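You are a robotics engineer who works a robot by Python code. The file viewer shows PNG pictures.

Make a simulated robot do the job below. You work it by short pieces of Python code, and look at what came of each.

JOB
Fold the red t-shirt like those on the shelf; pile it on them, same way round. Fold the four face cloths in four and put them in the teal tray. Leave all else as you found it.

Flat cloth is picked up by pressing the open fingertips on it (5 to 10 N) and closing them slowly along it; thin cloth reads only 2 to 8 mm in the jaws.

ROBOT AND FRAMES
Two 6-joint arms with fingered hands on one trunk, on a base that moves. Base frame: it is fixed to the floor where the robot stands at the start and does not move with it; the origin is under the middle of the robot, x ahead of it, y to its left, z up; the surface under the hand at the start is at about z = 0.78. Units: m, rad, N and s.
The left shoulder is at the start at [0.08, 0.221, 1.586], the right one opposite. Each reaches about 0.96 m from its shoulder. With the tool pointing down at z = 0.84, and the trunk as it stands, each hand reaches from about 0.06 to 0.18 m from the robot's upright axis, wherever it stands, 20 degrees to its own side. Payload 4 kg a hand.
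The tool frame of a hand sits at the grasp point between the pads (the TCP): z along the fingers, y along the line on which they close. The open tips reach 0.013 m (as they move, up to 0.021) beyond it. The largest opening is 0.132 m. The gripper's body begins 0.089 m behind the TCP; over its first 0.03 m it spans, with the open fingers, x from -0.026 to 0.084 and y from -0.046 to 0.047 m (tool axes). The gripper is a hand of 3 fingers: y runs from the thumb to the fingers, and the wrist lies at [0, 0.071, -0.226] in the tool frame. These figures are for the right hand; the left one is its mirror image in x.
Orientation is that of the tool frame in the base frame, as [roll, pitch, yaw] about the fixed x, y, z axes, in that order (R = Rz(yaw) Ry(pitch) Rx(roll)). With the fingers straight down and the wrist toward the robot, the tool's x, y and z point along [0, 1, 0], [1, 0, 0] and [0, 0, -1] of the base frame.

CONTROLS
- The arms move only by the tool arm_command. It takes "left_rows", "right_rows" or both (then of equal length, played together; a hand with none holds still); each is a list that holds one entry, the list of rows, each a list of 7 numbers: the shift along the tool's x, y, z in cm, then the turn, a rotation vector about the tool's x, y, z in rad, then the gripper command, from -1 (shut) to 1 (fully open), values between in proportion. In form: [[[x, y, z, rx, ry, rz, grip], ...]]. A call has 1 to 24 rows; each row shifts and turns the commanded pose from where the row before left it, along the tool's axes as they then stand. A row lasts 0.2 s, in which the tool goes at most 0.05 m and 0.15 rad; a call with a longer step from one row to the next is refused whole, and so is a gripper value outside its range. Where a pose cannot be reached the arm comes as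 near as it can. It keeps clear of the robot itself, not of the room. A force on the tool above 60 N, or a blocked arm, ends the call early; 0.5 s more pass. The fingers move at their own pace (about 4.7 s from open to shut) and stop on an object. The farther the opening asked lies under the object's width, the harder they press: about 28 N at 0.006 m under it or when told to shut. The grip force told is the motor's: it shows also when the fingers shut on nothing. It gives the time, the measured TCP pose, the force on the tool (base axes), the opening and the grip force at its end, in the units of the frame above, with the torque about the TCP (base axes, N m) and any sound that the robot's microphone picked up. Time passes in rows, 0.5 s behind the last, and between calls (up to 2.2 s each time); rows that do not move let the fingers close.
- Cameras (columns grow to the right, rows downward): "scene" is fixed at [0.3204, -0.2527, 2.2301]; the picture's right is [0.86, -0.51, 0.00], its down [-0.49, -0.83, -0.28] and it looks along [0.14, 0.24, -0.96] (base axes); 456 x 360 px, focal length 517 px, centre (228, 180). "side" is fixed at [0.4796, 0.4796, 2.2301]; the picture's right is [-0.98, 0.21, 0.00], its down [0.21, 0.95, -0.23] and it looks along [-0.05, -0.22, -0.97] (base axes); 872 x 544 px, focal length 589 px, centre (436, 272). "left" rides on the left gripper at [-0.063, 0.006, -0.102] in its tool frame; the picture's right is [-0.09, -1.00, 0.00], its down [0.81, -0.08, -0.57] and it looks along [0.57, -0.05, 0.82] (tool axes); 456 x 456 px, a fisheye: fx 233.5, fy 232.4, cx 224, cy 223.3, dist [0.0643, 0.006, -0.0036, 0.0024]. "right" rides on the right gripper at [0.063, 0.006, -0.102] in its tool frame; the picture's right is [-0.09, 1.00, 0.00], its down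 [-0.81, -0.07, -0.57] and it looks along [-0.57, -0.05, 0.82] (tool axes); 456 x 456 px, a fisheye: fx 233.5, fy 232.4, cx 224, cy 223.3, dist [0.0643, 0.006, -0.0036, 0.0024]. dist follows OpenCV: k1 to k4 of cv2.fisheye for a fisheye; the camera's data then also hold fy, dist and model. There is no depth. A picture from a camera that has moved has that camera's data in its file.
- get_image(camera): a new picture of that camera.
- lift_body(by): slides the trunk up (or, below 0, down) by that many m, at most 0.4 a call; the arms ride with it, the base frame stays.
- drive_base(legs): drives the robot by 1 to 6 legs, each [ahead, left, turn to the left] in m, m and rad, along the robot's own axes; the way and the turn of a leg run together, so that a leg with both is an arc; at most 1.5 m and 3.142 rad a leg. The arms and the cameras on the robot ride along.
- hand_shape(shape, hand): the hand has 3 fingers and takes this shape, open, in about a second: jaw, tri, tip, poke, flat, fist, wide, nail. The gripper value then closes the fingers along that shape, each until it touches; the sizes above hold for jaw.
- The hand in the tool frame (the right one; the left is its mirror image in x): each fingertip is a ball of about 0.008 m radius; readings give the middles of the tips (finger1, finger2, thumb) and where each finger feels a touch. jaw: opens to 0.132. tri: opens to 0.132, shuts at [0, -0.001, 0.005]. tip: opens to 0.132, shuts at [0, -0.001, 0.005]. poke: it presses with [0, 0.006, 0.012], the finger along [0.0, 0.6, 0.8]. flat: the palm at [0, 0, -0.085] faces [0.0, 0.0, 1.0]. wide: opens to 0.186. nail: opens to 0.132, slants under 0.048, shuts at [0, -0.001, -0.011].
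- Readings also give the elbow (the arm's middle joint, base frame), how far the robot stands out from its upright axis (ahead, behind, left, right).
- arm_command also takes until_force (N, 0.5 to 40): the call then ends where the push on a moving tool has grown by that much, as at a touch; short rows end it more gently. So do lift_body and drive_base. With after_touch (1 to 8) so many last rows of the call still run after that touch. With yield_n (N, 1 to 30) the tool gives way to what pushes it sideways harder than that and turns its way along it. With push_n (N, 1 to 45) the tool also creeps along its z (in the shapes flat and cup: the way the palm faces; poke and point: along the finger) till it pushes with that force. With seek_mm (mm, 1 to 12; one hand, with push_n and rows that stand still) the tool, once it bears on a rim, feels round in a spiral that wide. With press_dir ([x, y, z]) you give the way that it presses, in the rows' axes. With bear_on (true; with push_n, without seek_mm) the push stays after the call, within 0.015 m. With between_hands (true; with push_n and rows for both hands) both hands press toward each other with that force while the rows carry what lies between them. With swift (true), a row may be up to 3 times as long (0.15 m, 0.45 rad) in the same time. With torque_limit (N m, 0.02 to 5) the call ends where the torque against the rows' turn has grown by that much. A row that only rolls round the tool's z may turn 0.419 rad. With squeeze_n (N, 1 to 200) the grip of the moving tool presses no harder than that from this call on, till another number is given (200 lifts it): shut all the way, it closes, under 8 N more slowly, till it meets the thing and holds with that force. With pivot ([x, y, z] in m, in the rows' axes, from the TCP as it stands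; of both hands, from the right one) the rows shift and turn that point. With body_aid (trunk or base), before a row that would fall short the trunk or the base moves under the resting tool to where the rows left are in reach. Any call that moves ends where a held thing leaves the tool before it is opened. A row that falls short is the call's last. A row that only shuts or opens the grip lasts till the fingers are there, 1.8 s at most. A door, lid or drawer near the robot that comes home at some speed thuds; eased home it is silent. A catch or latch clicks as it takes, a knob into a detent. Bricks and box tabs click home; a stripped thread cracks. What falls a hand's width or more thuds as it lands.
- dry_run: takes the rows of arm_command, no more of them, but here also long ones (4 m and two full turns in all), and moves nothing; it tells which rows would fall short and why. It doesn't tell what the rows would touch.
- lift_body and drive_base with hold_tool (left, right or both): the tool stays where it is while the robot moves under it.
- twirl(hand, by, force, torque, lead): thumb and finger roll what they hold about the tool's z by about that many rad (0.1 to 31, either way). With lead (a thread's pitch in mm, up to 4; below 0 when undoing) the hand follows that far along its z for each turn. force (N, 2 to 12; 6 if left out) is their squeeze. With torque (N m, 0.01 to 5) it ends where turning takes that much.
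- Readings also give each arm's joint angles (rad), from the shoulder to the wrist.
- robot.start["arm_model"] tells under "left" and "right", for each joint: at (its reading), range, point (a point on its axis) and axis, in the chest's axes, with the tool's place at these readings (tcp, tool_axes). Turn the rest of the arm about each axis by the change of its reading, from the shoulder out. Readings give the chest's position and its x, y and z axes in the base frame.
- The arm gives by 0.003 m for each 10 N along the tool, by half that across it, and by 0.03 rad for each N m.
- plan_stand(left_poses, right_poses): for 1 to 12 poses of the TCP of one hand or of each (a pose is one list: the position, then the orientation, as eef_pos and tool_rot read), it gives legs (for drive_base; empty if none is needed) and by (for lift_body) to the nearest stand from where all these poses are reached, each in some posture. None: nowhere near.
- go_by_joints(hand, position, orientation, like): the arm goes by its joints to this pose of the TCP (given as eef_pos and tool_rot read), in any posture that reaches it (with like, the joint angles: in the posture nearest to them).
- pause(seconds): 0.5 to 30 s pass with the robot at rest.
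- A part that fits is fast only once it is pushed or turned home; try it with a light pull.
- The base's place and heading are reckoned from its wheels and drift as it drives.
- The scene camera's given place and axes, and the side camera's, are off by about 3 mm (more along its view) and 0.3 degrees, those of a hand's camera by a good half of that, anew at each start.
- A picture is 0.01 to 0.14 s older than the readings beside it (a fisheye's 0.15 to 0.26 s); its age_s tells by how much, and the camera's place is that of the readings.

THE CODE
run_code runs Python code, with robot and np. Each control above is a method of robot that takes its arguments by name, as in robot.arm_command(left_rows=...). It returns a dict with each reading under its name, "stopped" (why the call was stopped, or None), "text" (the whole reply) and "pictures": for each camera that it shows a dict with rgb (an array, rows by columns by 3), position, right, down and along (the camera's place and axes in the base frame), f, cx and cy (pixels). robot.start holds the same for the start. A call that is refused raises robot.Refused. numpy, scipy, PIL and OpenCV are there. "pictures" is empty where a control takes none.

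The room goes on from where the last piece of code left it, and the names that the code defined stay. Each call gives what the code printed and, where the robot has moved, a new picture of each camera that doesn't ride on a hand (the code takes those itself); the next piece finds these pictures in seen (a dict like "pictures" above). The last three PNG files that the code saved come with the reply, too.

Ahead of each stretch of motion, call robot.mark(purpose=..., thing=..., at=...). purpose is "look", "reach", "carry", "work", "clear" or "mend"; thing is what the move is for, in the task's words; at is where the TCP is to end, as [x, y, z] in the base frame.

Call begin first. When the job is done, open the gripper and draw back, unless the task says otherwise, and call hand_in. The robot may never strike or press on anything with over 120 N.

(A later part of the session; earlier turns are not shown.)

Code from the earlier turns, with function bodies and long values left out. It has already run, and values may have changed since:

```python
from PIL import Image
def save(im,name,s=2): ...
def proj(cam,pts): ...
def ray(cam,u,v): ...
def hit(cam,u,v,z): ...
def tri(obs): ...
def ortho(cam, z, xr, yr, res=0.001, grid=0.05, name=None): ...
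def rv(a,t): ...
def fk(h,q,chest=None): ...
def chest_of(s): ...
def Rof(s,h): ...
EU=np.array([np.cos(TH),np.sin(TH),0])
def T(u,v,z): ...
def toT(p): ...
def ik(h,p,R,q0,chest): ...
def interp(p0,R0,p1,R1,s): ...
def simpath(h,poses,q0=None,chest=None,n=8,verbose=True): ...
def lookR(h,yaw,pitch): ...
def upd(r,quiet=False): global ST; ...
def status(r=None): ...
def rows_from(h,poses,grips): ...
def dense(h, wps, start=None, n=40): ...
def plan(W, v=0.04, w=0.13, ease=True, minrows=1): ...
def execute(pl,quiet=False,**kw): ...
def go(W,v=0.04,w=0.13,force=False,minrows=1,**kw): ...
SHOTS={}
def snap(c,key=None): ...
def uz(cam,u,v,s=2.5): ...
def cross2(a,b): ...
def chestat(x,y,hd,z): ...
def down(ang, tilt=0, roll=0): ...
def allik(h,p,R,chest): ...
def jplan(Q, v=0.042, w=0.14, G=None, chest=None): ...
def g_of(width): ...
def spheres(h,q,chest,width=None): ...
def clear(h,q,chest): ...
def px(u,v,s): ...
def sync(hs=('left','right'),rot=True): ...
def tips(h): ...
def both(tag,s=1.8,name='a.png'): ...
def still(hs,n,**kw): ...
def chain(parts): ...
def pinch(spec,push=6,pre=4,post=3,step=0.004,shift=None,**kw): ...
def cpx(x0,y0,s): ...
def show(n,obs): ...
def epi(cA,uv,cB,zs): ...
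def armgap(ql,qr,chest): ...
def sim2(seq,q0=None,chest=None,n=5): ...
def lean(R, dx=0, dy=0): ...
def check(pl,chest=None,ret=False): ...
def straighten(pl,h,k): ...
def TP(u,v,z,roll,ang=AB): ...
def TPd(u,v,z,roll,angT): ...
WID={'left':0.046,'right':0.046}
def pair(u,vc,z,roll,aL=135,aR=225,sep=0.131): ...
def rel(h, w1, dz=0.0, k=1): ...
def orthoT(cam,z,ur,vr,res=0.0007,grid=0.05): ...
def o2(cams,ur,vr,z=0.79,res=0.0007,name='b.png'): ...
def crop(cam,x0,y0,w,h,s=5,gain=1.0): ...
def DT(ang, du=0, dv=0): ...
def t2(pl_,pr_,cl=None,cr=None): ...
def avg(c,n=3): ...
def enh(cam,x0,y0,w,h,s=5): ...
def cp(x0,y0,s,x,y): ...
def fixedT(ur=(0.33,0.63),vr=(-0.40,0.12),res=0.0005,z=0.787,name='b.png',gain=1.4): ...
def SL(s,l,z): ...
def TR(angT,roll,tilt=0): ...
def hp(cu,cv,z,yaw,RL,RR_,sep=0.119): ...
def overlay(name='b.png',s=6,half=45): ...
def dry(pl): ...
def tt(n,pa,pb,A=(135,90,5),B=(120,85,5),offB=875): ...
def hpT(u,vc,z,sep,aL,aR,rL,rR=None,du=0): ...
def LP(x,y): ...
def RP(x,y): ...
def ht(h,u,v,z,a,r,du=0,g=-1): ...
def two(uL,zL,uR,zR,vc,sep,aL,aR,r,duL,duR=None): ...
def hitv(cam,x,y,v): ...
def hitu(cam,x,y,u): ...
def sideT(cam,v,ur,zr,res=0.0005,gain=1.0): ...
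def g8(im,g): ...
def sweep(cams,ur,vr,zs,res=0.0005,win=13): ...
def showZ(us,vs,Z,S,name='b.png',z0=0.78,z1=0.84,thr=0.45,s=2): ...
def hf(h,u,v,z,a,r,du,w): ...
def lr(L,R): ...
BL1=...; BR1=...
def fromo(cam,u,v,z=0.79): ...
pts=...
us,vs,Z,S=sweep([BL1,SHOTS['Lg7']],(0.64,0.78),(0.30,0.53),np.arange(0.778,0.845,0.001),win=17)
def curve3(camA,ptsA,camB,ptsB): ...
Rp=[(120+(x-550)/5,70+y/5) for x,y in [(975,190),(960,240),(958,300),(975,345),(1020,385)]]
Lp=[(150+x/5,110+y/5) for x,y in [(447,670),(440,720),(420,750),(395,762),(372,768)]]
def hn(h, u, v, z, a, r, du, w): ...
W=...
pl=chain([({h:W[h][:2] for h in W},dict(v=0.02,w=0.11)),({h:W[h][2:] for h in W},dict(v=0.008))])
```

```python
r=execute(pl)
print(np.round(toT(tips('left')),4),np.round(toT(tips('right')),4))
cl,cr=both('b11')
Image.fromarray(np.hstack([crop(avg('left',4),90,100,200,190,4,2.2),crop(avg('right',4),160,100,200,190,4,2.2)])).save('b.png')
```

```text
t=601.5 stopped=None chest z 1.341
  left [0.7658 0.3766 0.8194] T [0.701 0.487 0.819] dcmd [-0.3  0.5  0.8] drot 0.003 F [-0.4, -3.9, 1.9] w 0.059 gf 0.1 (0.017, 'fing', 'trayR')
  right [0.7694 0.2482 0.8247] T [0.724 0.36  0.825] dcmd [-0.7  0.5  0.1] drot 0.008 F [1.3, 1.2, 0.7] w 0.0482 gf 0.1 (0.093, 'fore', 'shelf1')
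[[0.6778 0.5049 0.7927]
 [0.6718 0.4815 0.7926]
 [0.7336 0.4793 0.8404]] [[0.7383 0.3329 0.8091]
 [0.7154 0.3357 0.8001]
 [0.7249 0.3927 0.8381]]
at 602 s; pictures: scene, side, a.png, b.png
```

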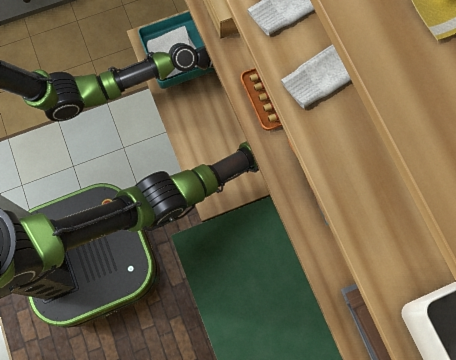

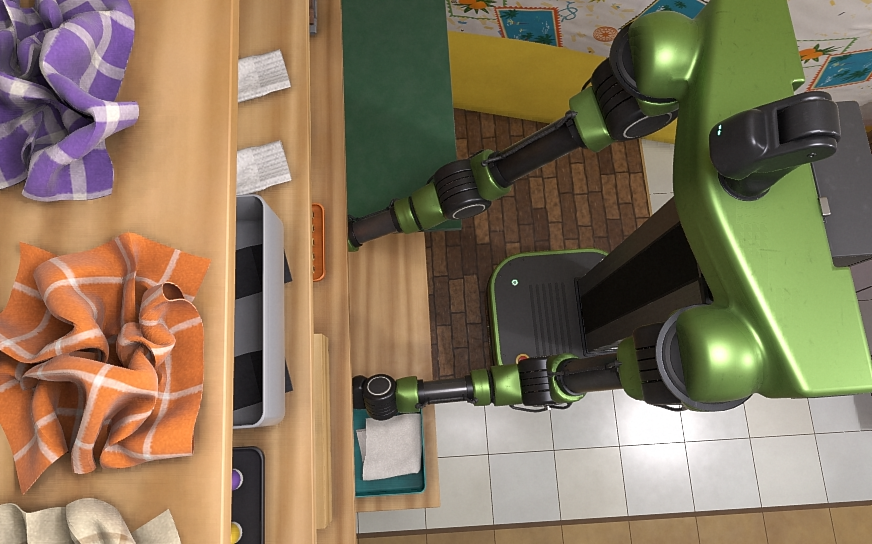

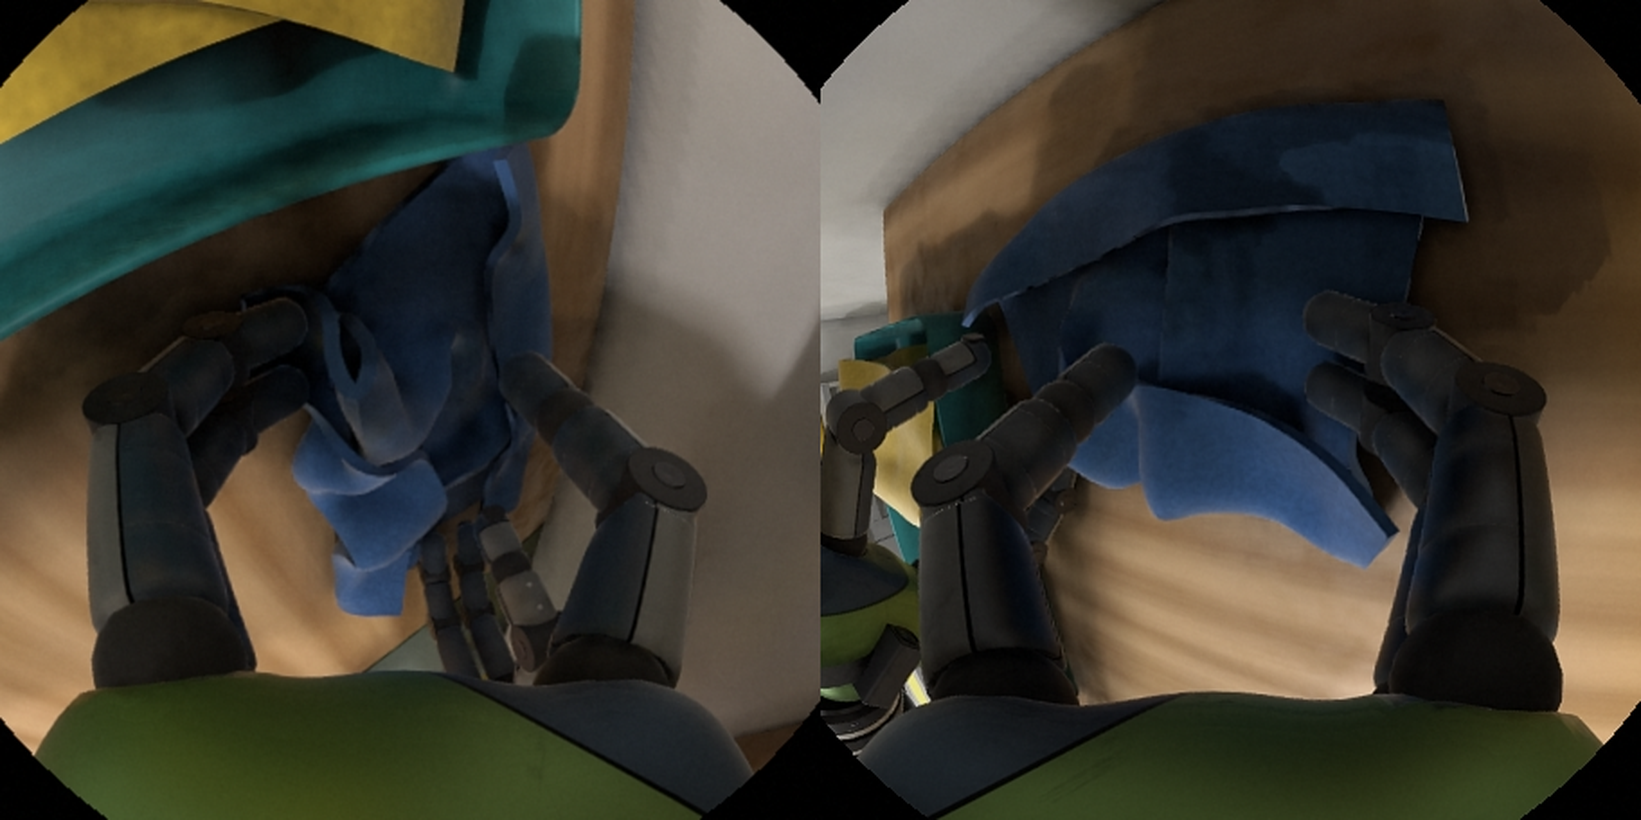

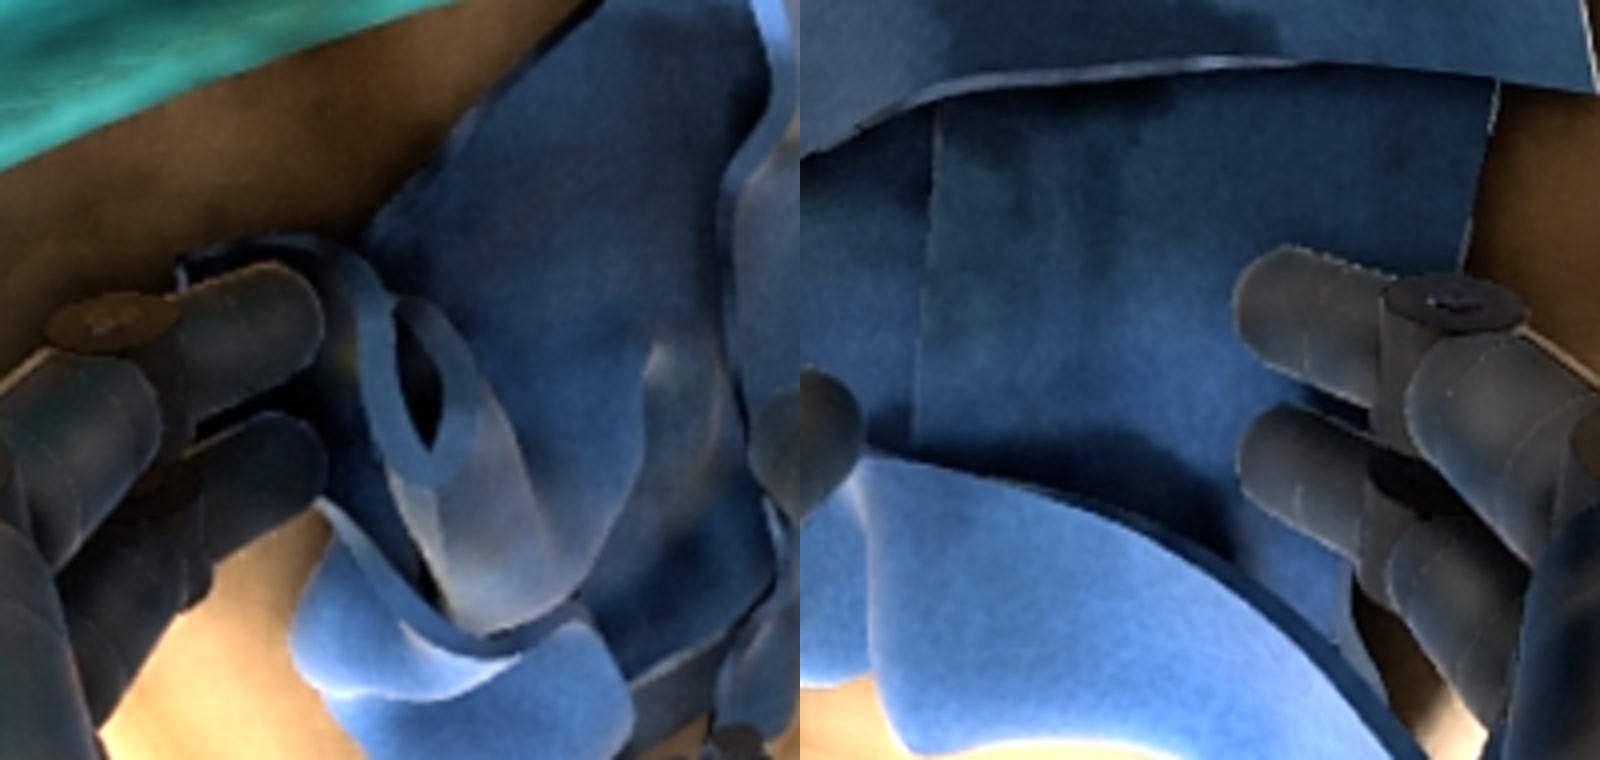

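```python
W={'left':[hf('left',0.660,0.490,0.7905,166,38,0,0.06),hf('left',0.638,0.484,0.7905,165,38,0,0.06),hf('left',0.617,0.478,0.7905,164,38,0,0.06),hf('left',0.605,0.474,0.7905,163,38,0,0.06),hf('left',0.555,0.457,0.7905,160,38,0,0.06)],
   'right':[hn('right',0.69,0.333,0.798,260,26,-21,0.05),hn('right',0.66,0.330,0.801,260,26,-16,0.05),hn('right',0.634,0.325,0.801,260,26,-9,0.05),hn('right',0.618,0.320,0.7915,260,26,-3,0.05),hn('right',0.56,0.275,0.7912,260,26,-1,0.05)]}
robot.mark(purpose='work',thing='blue face cloth',at=[float(x) for x in W['left'][-1][0]])
pl=plan(W,v=0.009,w=0.1); ok=check(pl)
if ok:
    r=execute(pl)
    print(np.round(toT(tips('left')),4),np.round(toT(tips('right')),4))
    cl,cr=both('b12')
    Image.fromarray(g8(np.vstack([orthoT(avg(c,3),0.785,(0.50,0.82),(0.20,0.56),0.0005) for c in ['left','right']]),1.6)).save('b.png')
```

```text
check left 20 rows err 0.0000 marg 0.74 jump 0.03 (0.018, 'fing', 'trayR') [-0.02 -0.03  1.68  0.88 -0.45  2.23] max row 0.8 cm 0.008
check right 20 rows err 0.0000 marg 0.53 jump 0.09 (0.089, 'palm', 'table2') [-0.11  0.37  1.25  1.13 -1.3   1.72] max row 0.9 cm 0.051
  arm gap (0.051, 'tip', 'tip')
t=606.7 stopped=None chest z 1.341
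  left [0.6408 0.3564 0.8199] T [0.58  0.448 0.82 ] dcmd [-0.   0.5  2.3] drot 0.003 F [0.4, -3.1, 2.1] w 0.0598 gf 0.0 (0.048, 'fing', 'trayR')
  right [0.614  0.2097 0.8103] T [0.576 0.299 0.81 ] dcmd [-0.7 -0.8  0.1] drot 0.003 F [1.4, 0.1, 1.7] w 0.0482 gf 0.2 (0.09, 'palm', 'table2')
[[0.5598 0.4683 0.792 ]
 [0.5507 0.4459 0.7932]
 [0.6121 0.4372 0.8409]] [[0.5838 0.2716 0.7905]
 [0.5591 0.2745 0.7902]
 [0.5818 0.3314 0.8223]]
at 607 s; pictures: scene, side, a.png, b.png
```

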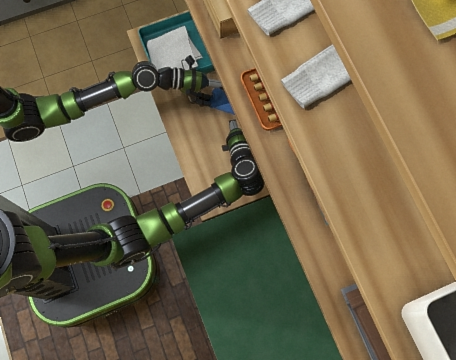

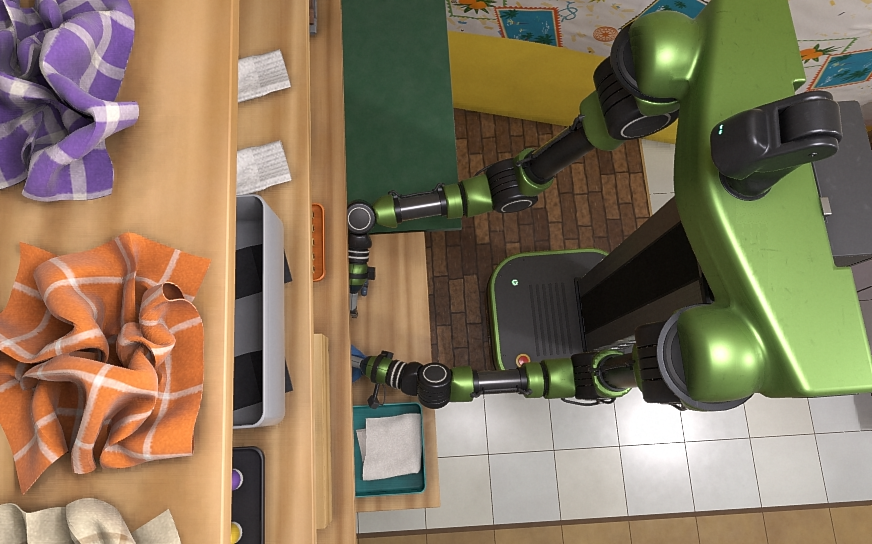

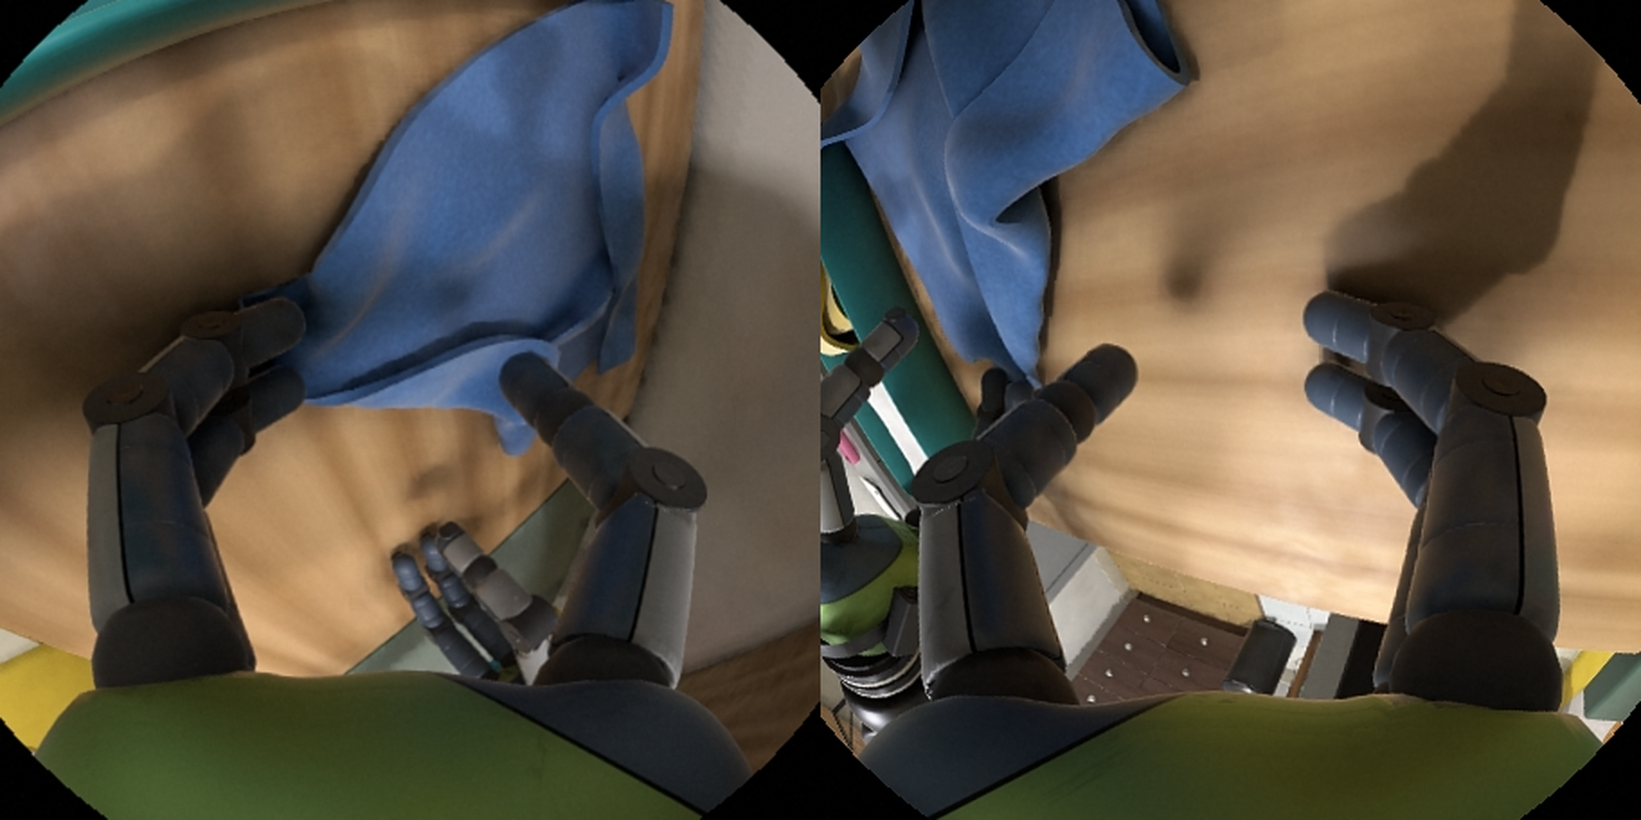

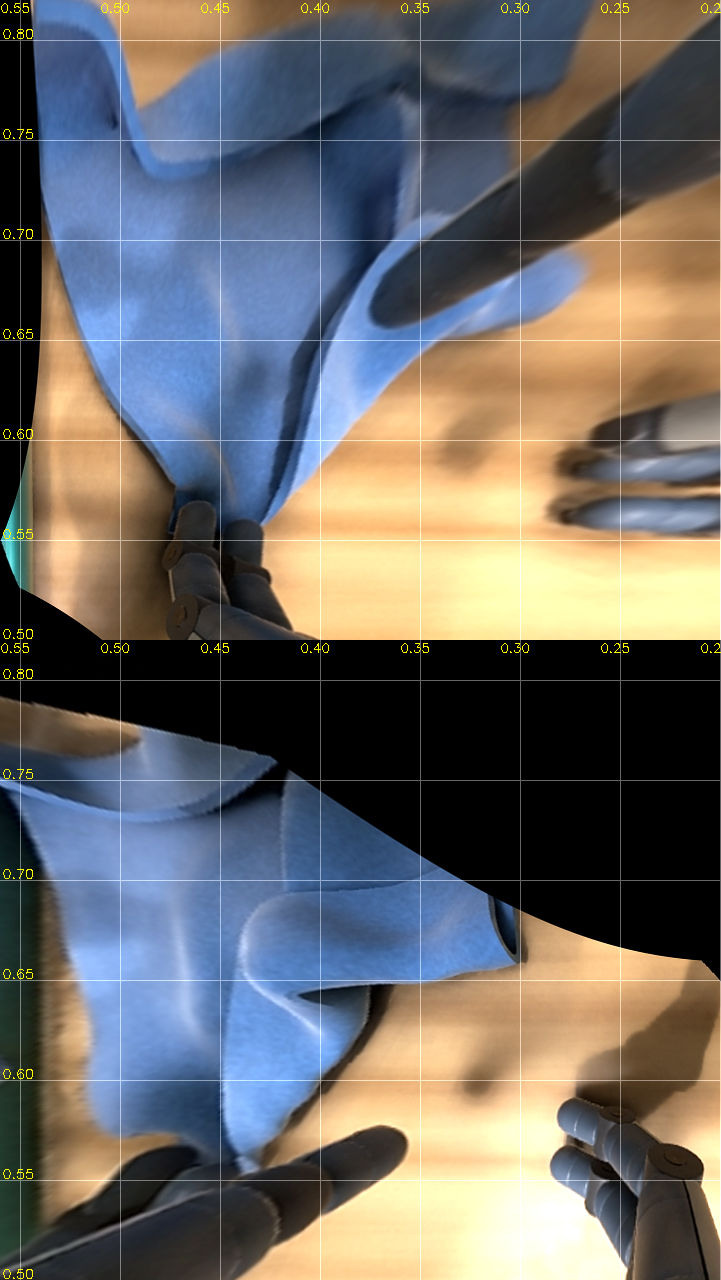

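```python
W1={'left':[hf('left',0.528,0.438,0.7905,160,38,0,0.06)],'right':[hn('right',0.572,0.275,0.812,255,24,-2,0.05)]}
W2={'left':[hf('left',0.527,0.445,0.812,152,32,0,0.056),hf('left',0.54,0.468,0.825,128,14,0,0.046),hf('left',0.545,0.475,0.815,118,4,0,0.04)],
    'right':[ht('right',0.61,0.295,0.843,244,20,-3,g_of(0.05)),ht('right',0.655,0.305,0.85,226,14,-4,g_of(0.05)),ht('right',0.675,0.315,0.848,215,10,-4,g_of(0.05))]}
WID['left']=0.042
pl=chain([(W1,dict(v=0.009,w=0.1)),(W2,dict(v=0.02,w=0.12))])
robot.mark(purpose='reach',thing='blue face cloth corners',at=[float(x) for x in W2['left'][-1][0]])
ok=check(pl)
if ok and dry(pl):
    r=execute(pl)
    print(np.round(toT(tips('left')),4),np.round(toT(tips('right')),4))
    cl,cr=both('b13'); BL2=avg('left',4); BR2=avg('right',6)
    Image.fromarray(g8(np.hstack([orthoT(c,0.785,(0.48,0.80),(0.24,0.56),0.0004) for c in [BL2,BR2]]),1.5)).save('b.png')
```

```text
check left 15 rows err 0.0000 marg 0.56 jump 0.15 (0.038, 'fing', 'trayR') [ 0.01  0.31  1.51  0.68 -1.45  2.08] max row 0.9 cm 0.108
check right 15 rows err 0.0000 marg 0.26 jump 0.14 (0.03, 'wrist', 'shelf1') [-0.31  0.53  1.2   0.28 -0.83  2.74] max row 1.3 cm 0.108
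  arm gap (0.06, 'tip', 'tip')
dry: ['every row is in reach']
t=610.2 stopped=None chest z 1.341
  left [0.6182 0.363  0.8227] T [0.557 0.451 0.823] dcmd [-0.9  0.9  1.1] drot 0.005 F [-0.8, -1.3, 0.3] w 0.04 gf 0.0 (0.037, 'fing', 'trayR')
  right [0.7144 0.2111 0.8481] T [0.675 0.316 0.848] dcmd [-0.1  0.6  0.1] drot 0.005 F [0.5, 1.0, -0.4] w 0.0482 gf 0.0 (0.029, 'wrist', 'shelf1')
[[0.5548 0.4807 0.8152]
 [0.5334 0.4699 0.8156]
 [0.5703 0.4257 0.8211]] [[0.658  0.288  0.8347]
 [0.6427 0.3076 0.8342]
 [0.7034 0.335  0.8526]]
at 610 s; pictures: scene, side, a.png, b.png
```

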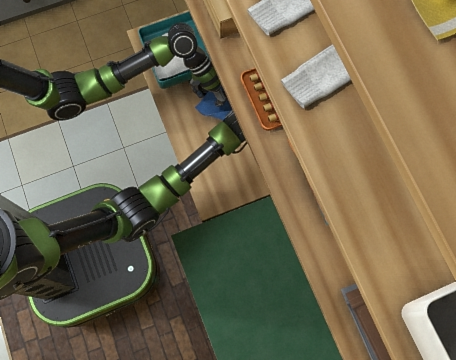

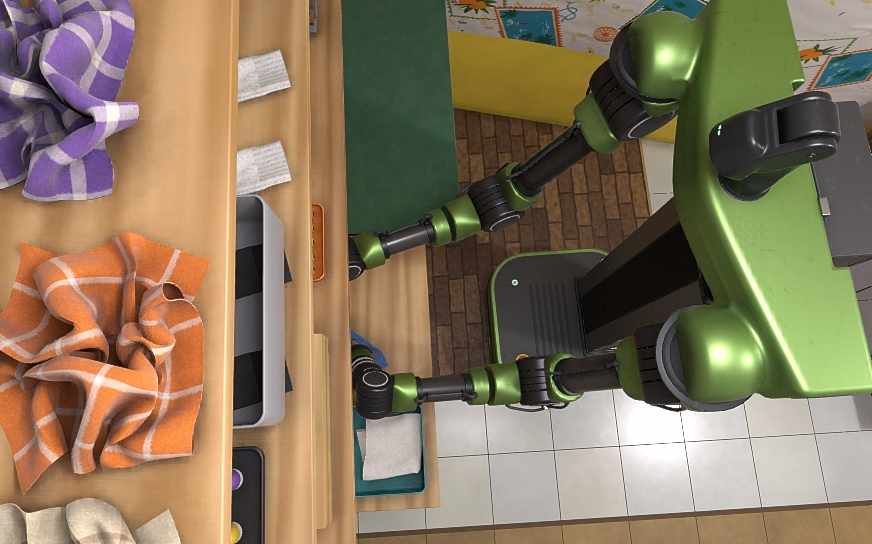

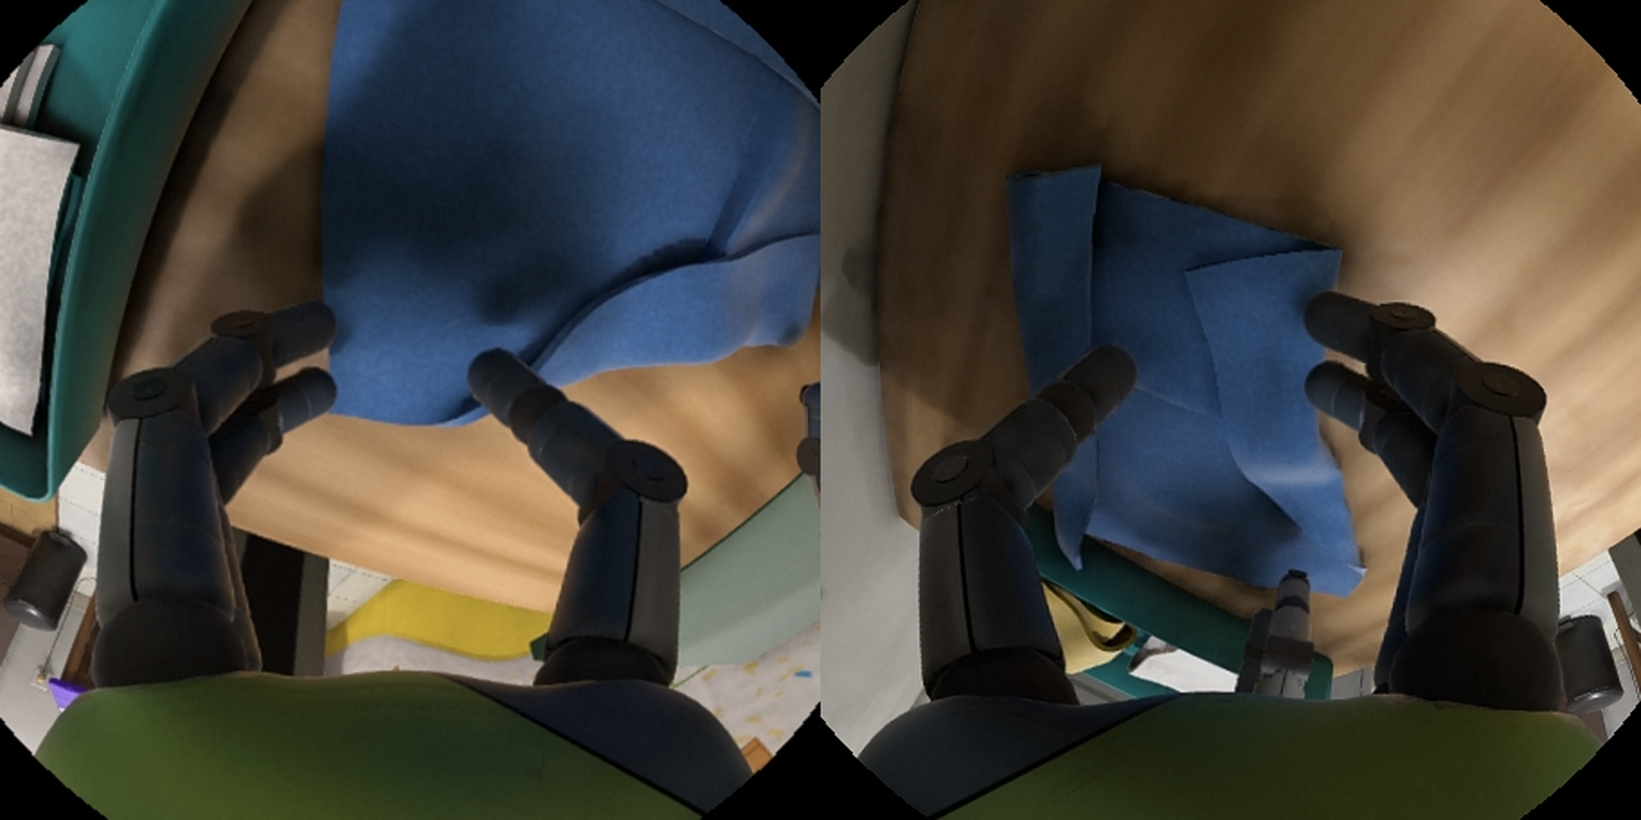

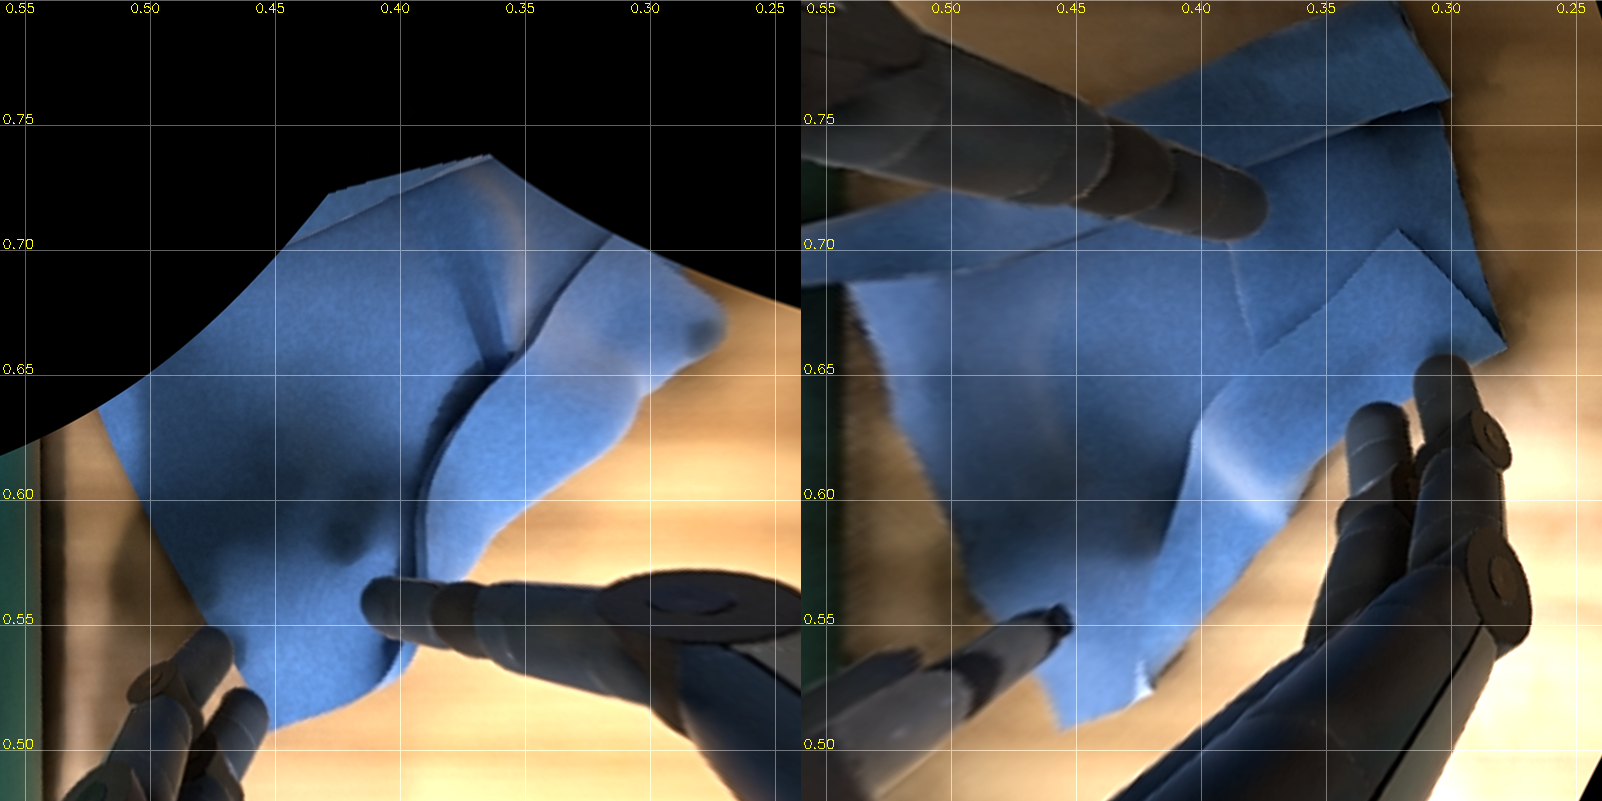

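```python
W={'left':[hf('left',0.5275,0.4795,0.806,117,4,0,0.04),hf('left',0.5275,0.4795,0.7965,117,4,0,0.04)]}
robot.mark(purpose='reach',thing='blue face cloth corner',at=[float(x) for x in W['left'][-1][0]])
r=go(W,v=0.012,w=0.1)
r=pinch({'left':-1},push=7,pre=5)
cl,cr=both('b14')
```

```text
check left 4 rows err 0.0000 marg 0.55 jump 0.02 (0.026, 'fing', 'trayR') [ 0.02  0.25  1.54  0.69 -1.44  2.04] max row 1.0 cm 0.009
  arm gap (0.098, 'fing', 'fing')
t=611.6 stopped=None chest z 1.341
  left [0.6012 0.3694 0.8035] T [0.539 0.455 0.804] dcmd [-0.8  0.4  0.4] drot 0.005 F [-0.2, -0.9, -0.1] w 0.04 gf 0.1 (0.025, 'fing', 'trayR')
  right [0.7144 0.2108 0.8483] T [0.675 0.315 0.848] dcmd [-0.1  0.3  0.3] drot 0.003 F [0.1, 0.4, -0.1] w 0.0482 gf 0.1 (0.029, 'wrist', 'shelf1')
t=615.3 stopped=None chest z 1.341
  left [0.6074 0.3517 0.7934] T [0.548 0.439 0.793] dcmd [0. 0. 0.] drot 0.007 F [-1.1, 1.5, 6.8] w 0.0137 gf 28.3 (0.047, 'fing', 'trayR')
  right [0.714  0.2109 0.8486] T [0.674 0.315 0.849] dcmd [-0.5  0.4  0.6] drot 0.003 F [0.5, 0.7, -0.2] w 0.0482 gf 0.1 (0.029, 'wrist', 'shelf1')
left [[-0.0127, 0.0104, 0.0036], [0.0119, 0.0097, 0.0031], [0.0002, -0.0058, 0.0]]
at 615 s; pictures: scene, side, a.png
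```

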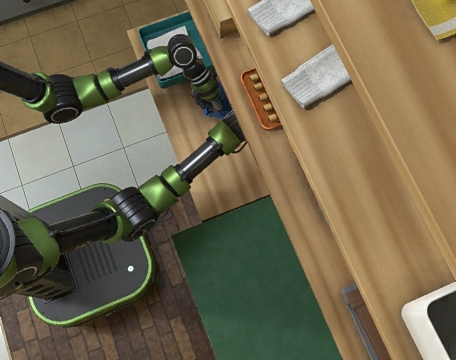

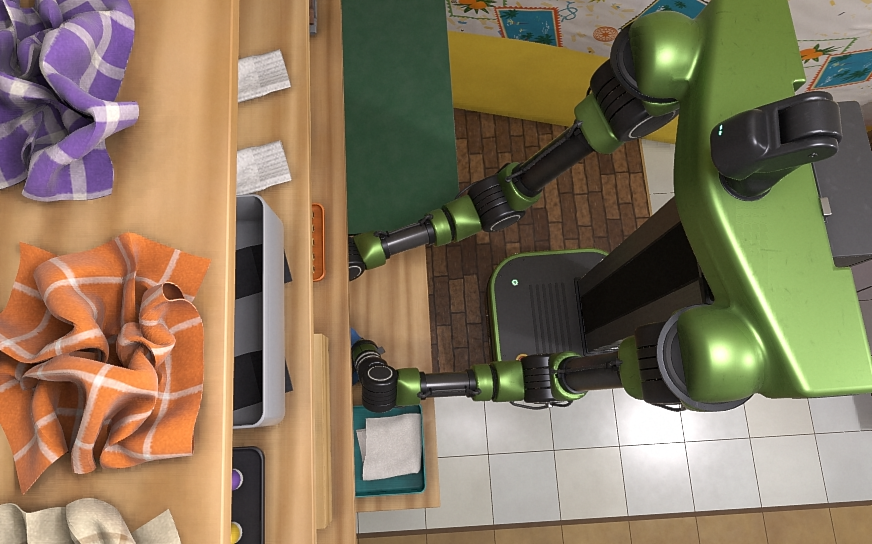

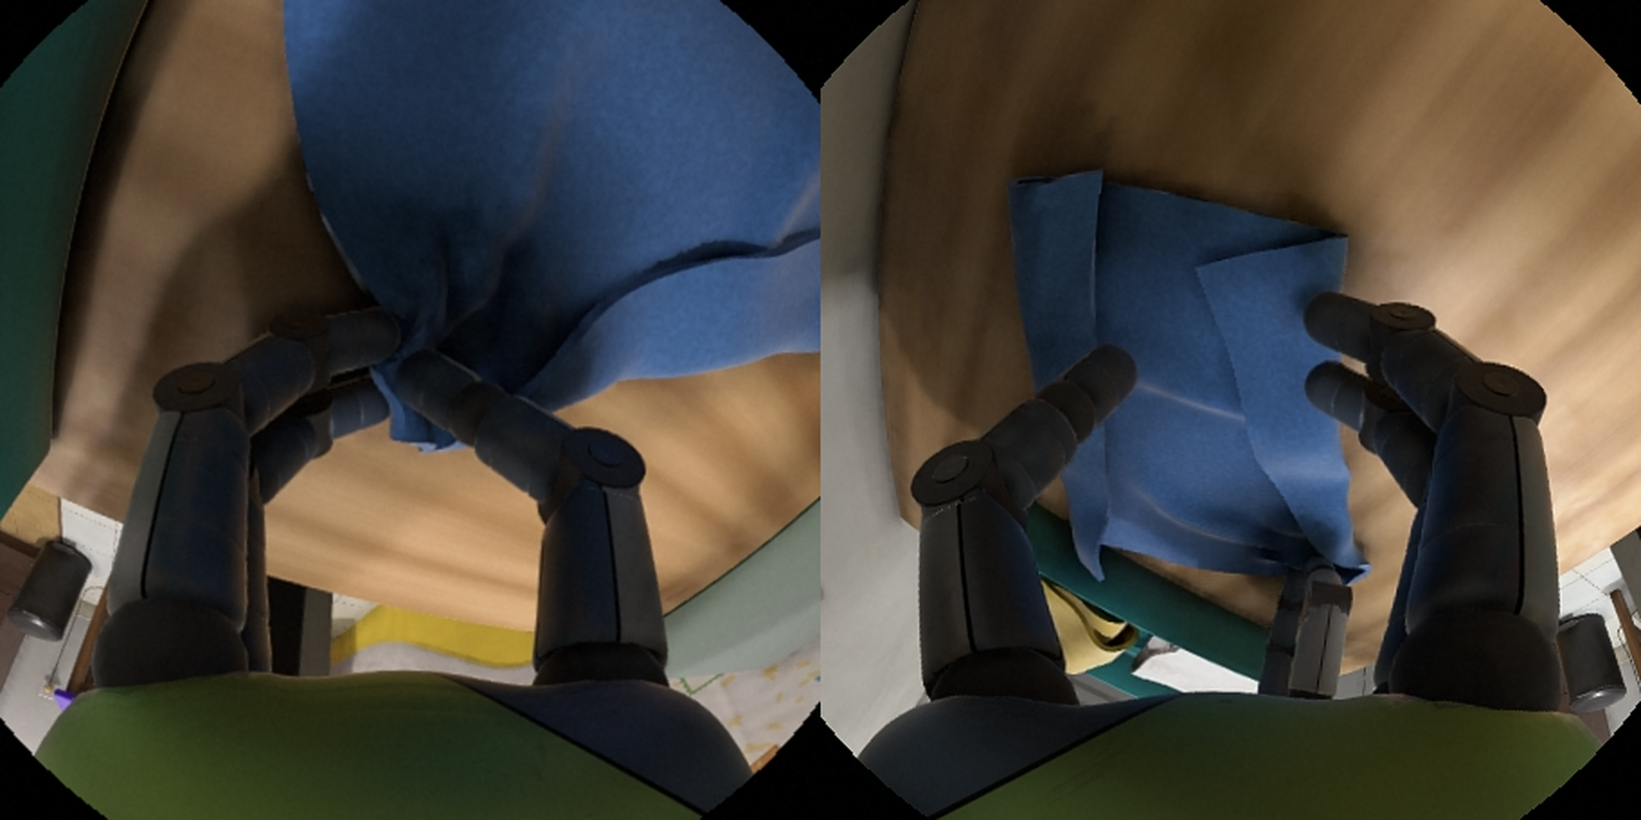

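```python
seq=[ht('left',0.545,0.44,0.83,117,6,-4),ht('left',0.527,0.44,0.893,117,12,-14)]
robot.mark(purpose='work',thing='blue face cloth',at=[float(x) for x in seq[-1][0]])
r=go({'left':seq},v=0.016,w=0.09)
cl,cr=both('b15'); BL3=avg('left',6); BR3=avg('right',6)
Image.fromarray(np.hstack([crop(BL3,190,40,250,220,4,1.9),crop(BR3,110,100,200,220,4,1.9)])).save('b.png')
```

```text
check left 8 rows err 0.0000 marg 0.60 jump 0.07 (0.049, 'fing', 'trayR') [ 0.05  0.09  1.91  0.85 -1.38  1.97] max row 1.5 cm 0.054
  arm gap (0.099, 'fing', 'palm')
t=617.4 stopped=None chest z 1.341
  left [0.5862 0.3562 0.8901] T [0.526 0.44  0.89 ] dcmd [-0.7 -0.  -2.9] drot 0.002 F [-0.4, -2.1, -1.8] w 0.013 gf 28.0 (0.08, 'wrist', 'shelf1')
  right [0.7142 0.2108 0.8484] T [0.675 0.315 0.848] dcmd [-0.3  0.3  0.4] drot 0.003 F [0.5, 0.8, 0.1] w 0.0482 gf 0.1 (0.029, 'wrist', 'shelf1')
at 617 s; pictures: scene, side, a.png, b.png
```

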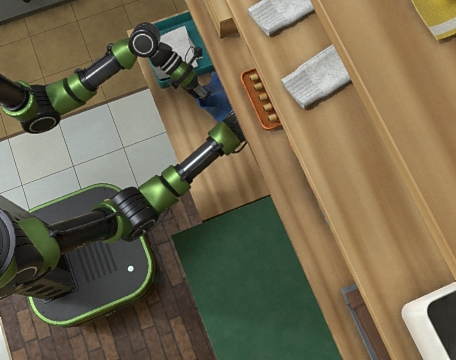

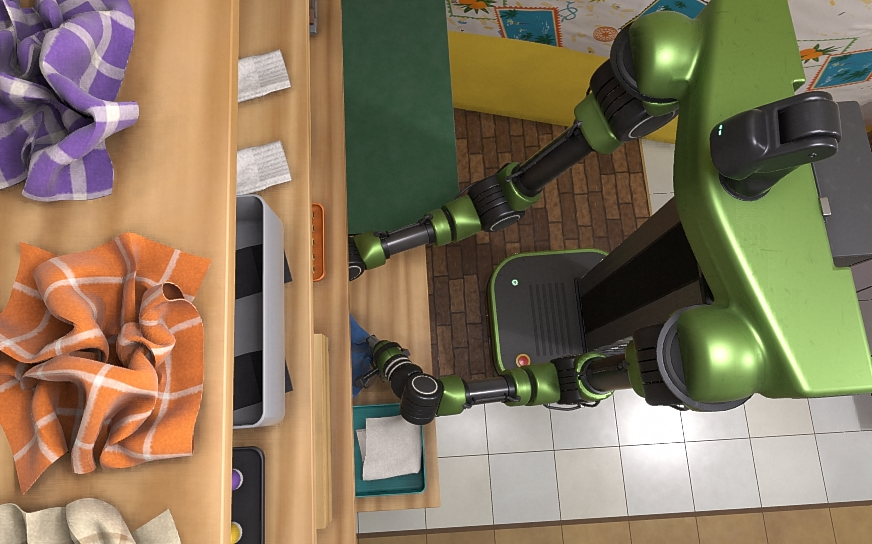

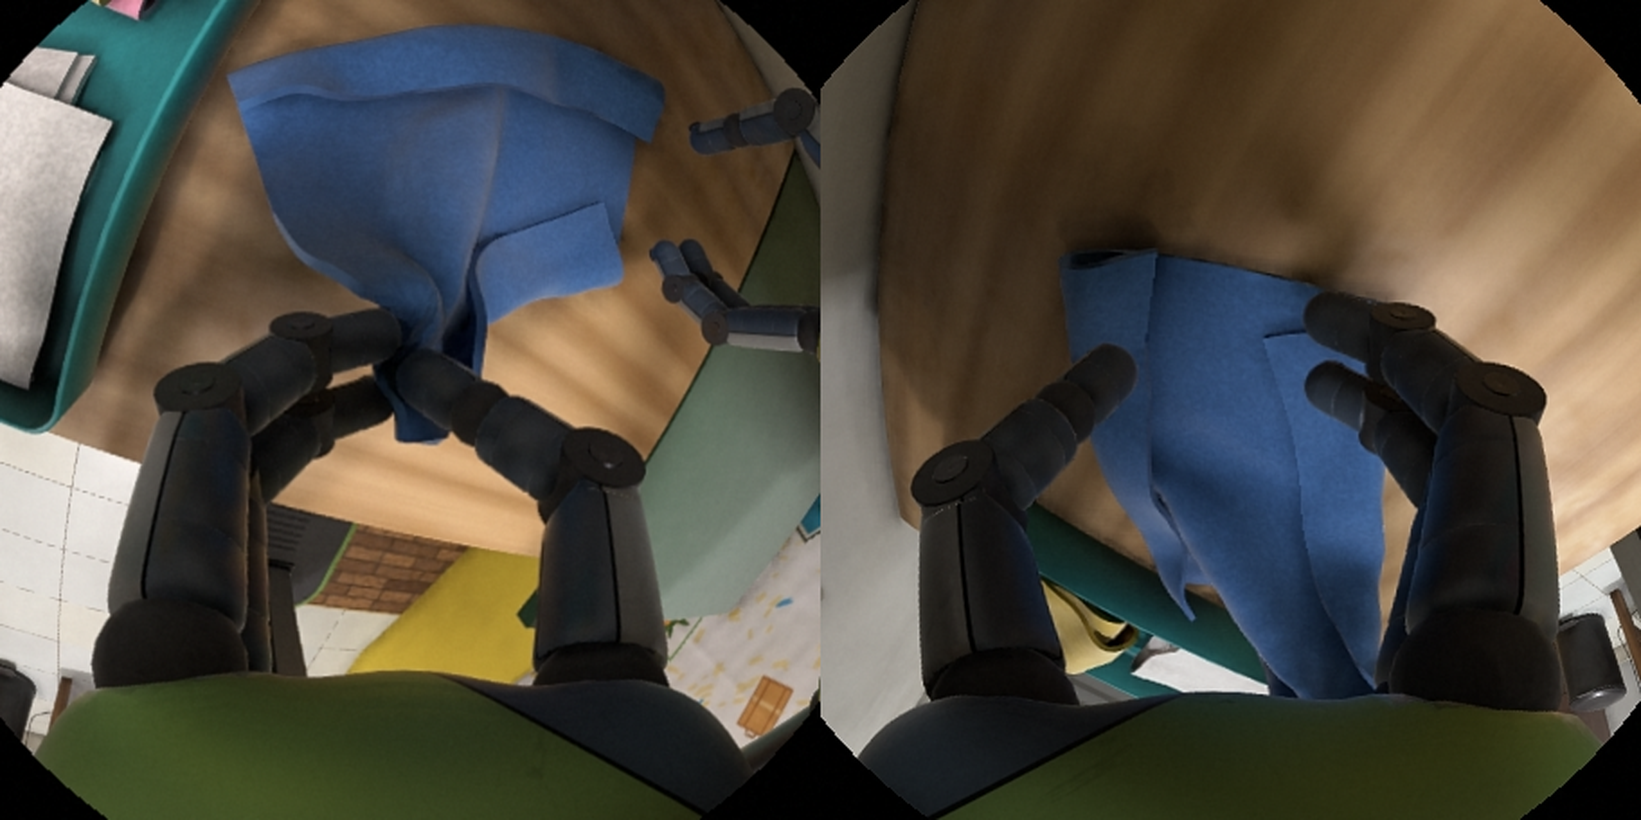

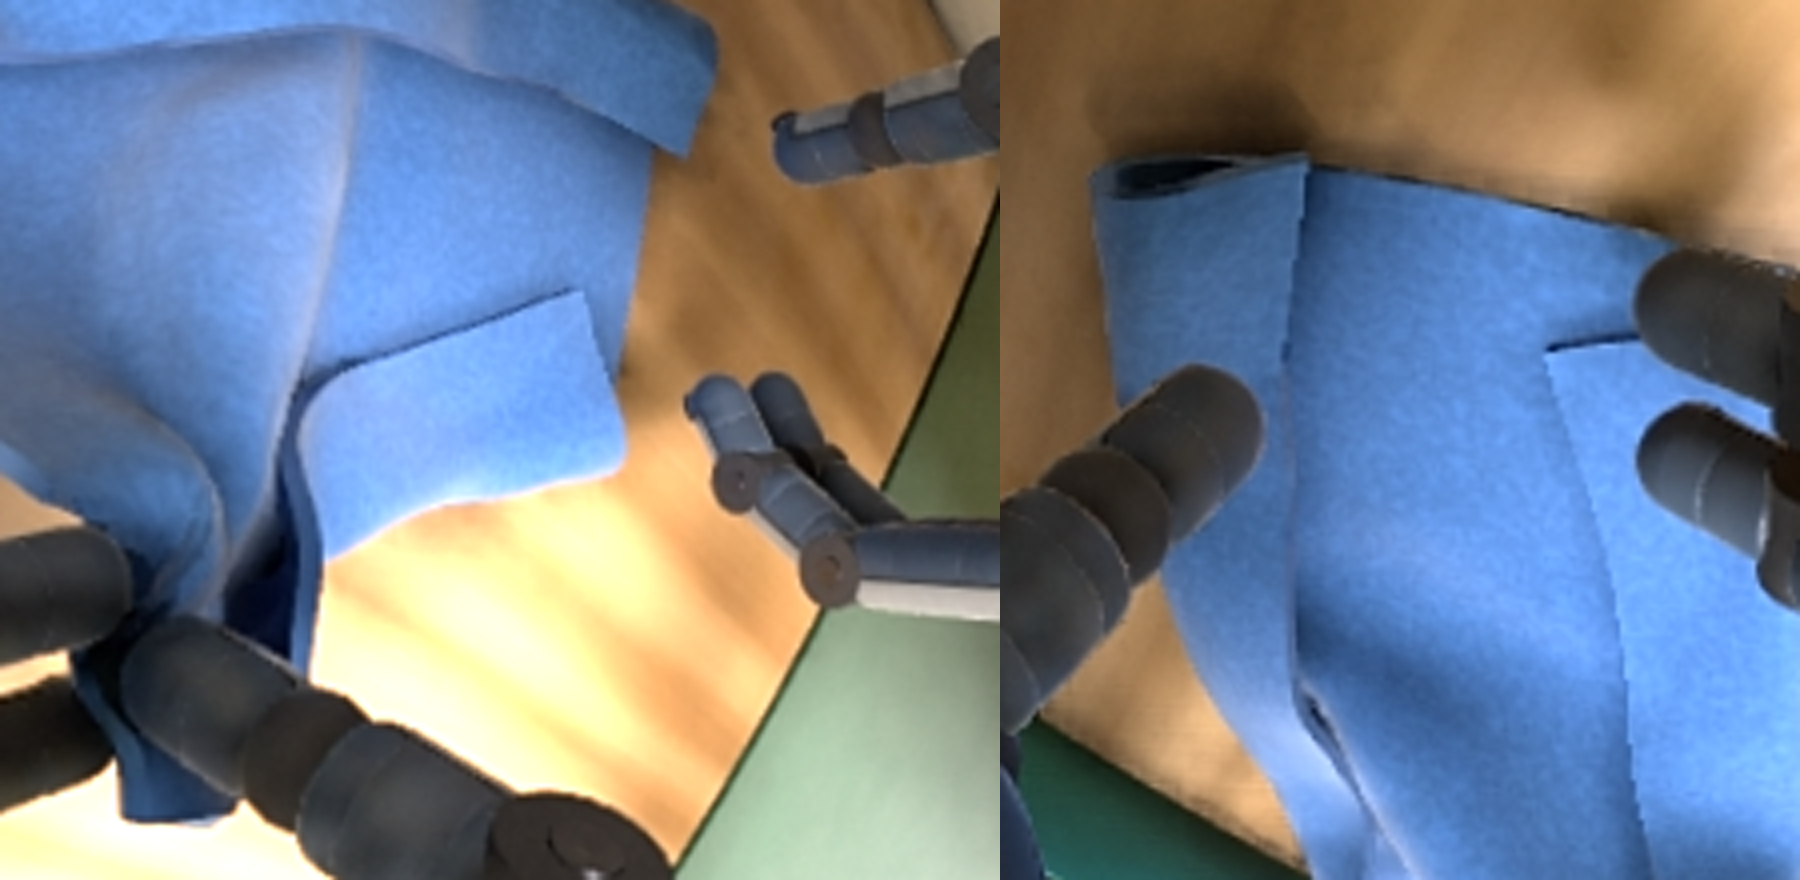

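```python
Lp=[(190+x/4,40+y/4) for x,y in [(582,290),(500,315),(420,342),(350,365),(310,390),(298,440),(315,520),(315,600)]]
Rp=[(110+(x-1000)/4,100+y/4) for x,y in [(1548,353),(1570,430),(1595,520),(1615,610),(1625,690),(1635,780),(1645,860)]]
curve3(BR3,Rp,BL3,Lp)
for n,l,r_ in [('far-right corner',(685,157),(1308,158)),('far fold right end',(718,45),(1095,175))]:
    X,e=tri([(BL3,190+l[0]/4,40+l[1]/4),(BR3,110+(r_[0]-1000)/4,100+r_[1]/4)]); print(n,np.round(toT(X),4),e)
Image.fromarray(g8(np.hstack([orthoT(c,0.79,(0.50,0.80),(0.26,0.56),0.0004) for c in [BL3,BR3]]),1.5)).save('b.png')
```

```text
[0.664  0.3242 0.7911] 1.7
[0.6526 0.3344 0.7938] 0.0
[0.6366 0.3489 0.7934] 0.1
[0.6203 0.364  0.7956] 0.1
[0.607  0.3776 0.8008] 0.1
[0.5922 0.3919 0.8096] 0.1
[0.5812 0.4002 0.8224] 0.0
far-right corner [0.72   0.3149 0.796 ] [array([ 0.1, -0.2]), array([ 0.3, -0. ])]
far fold right end [0.7494 0.3321 0.8089] [array([ 0.9, -1.5]), array([ 2.9, -0.1])]
at 617 s; pictures: b.png
```

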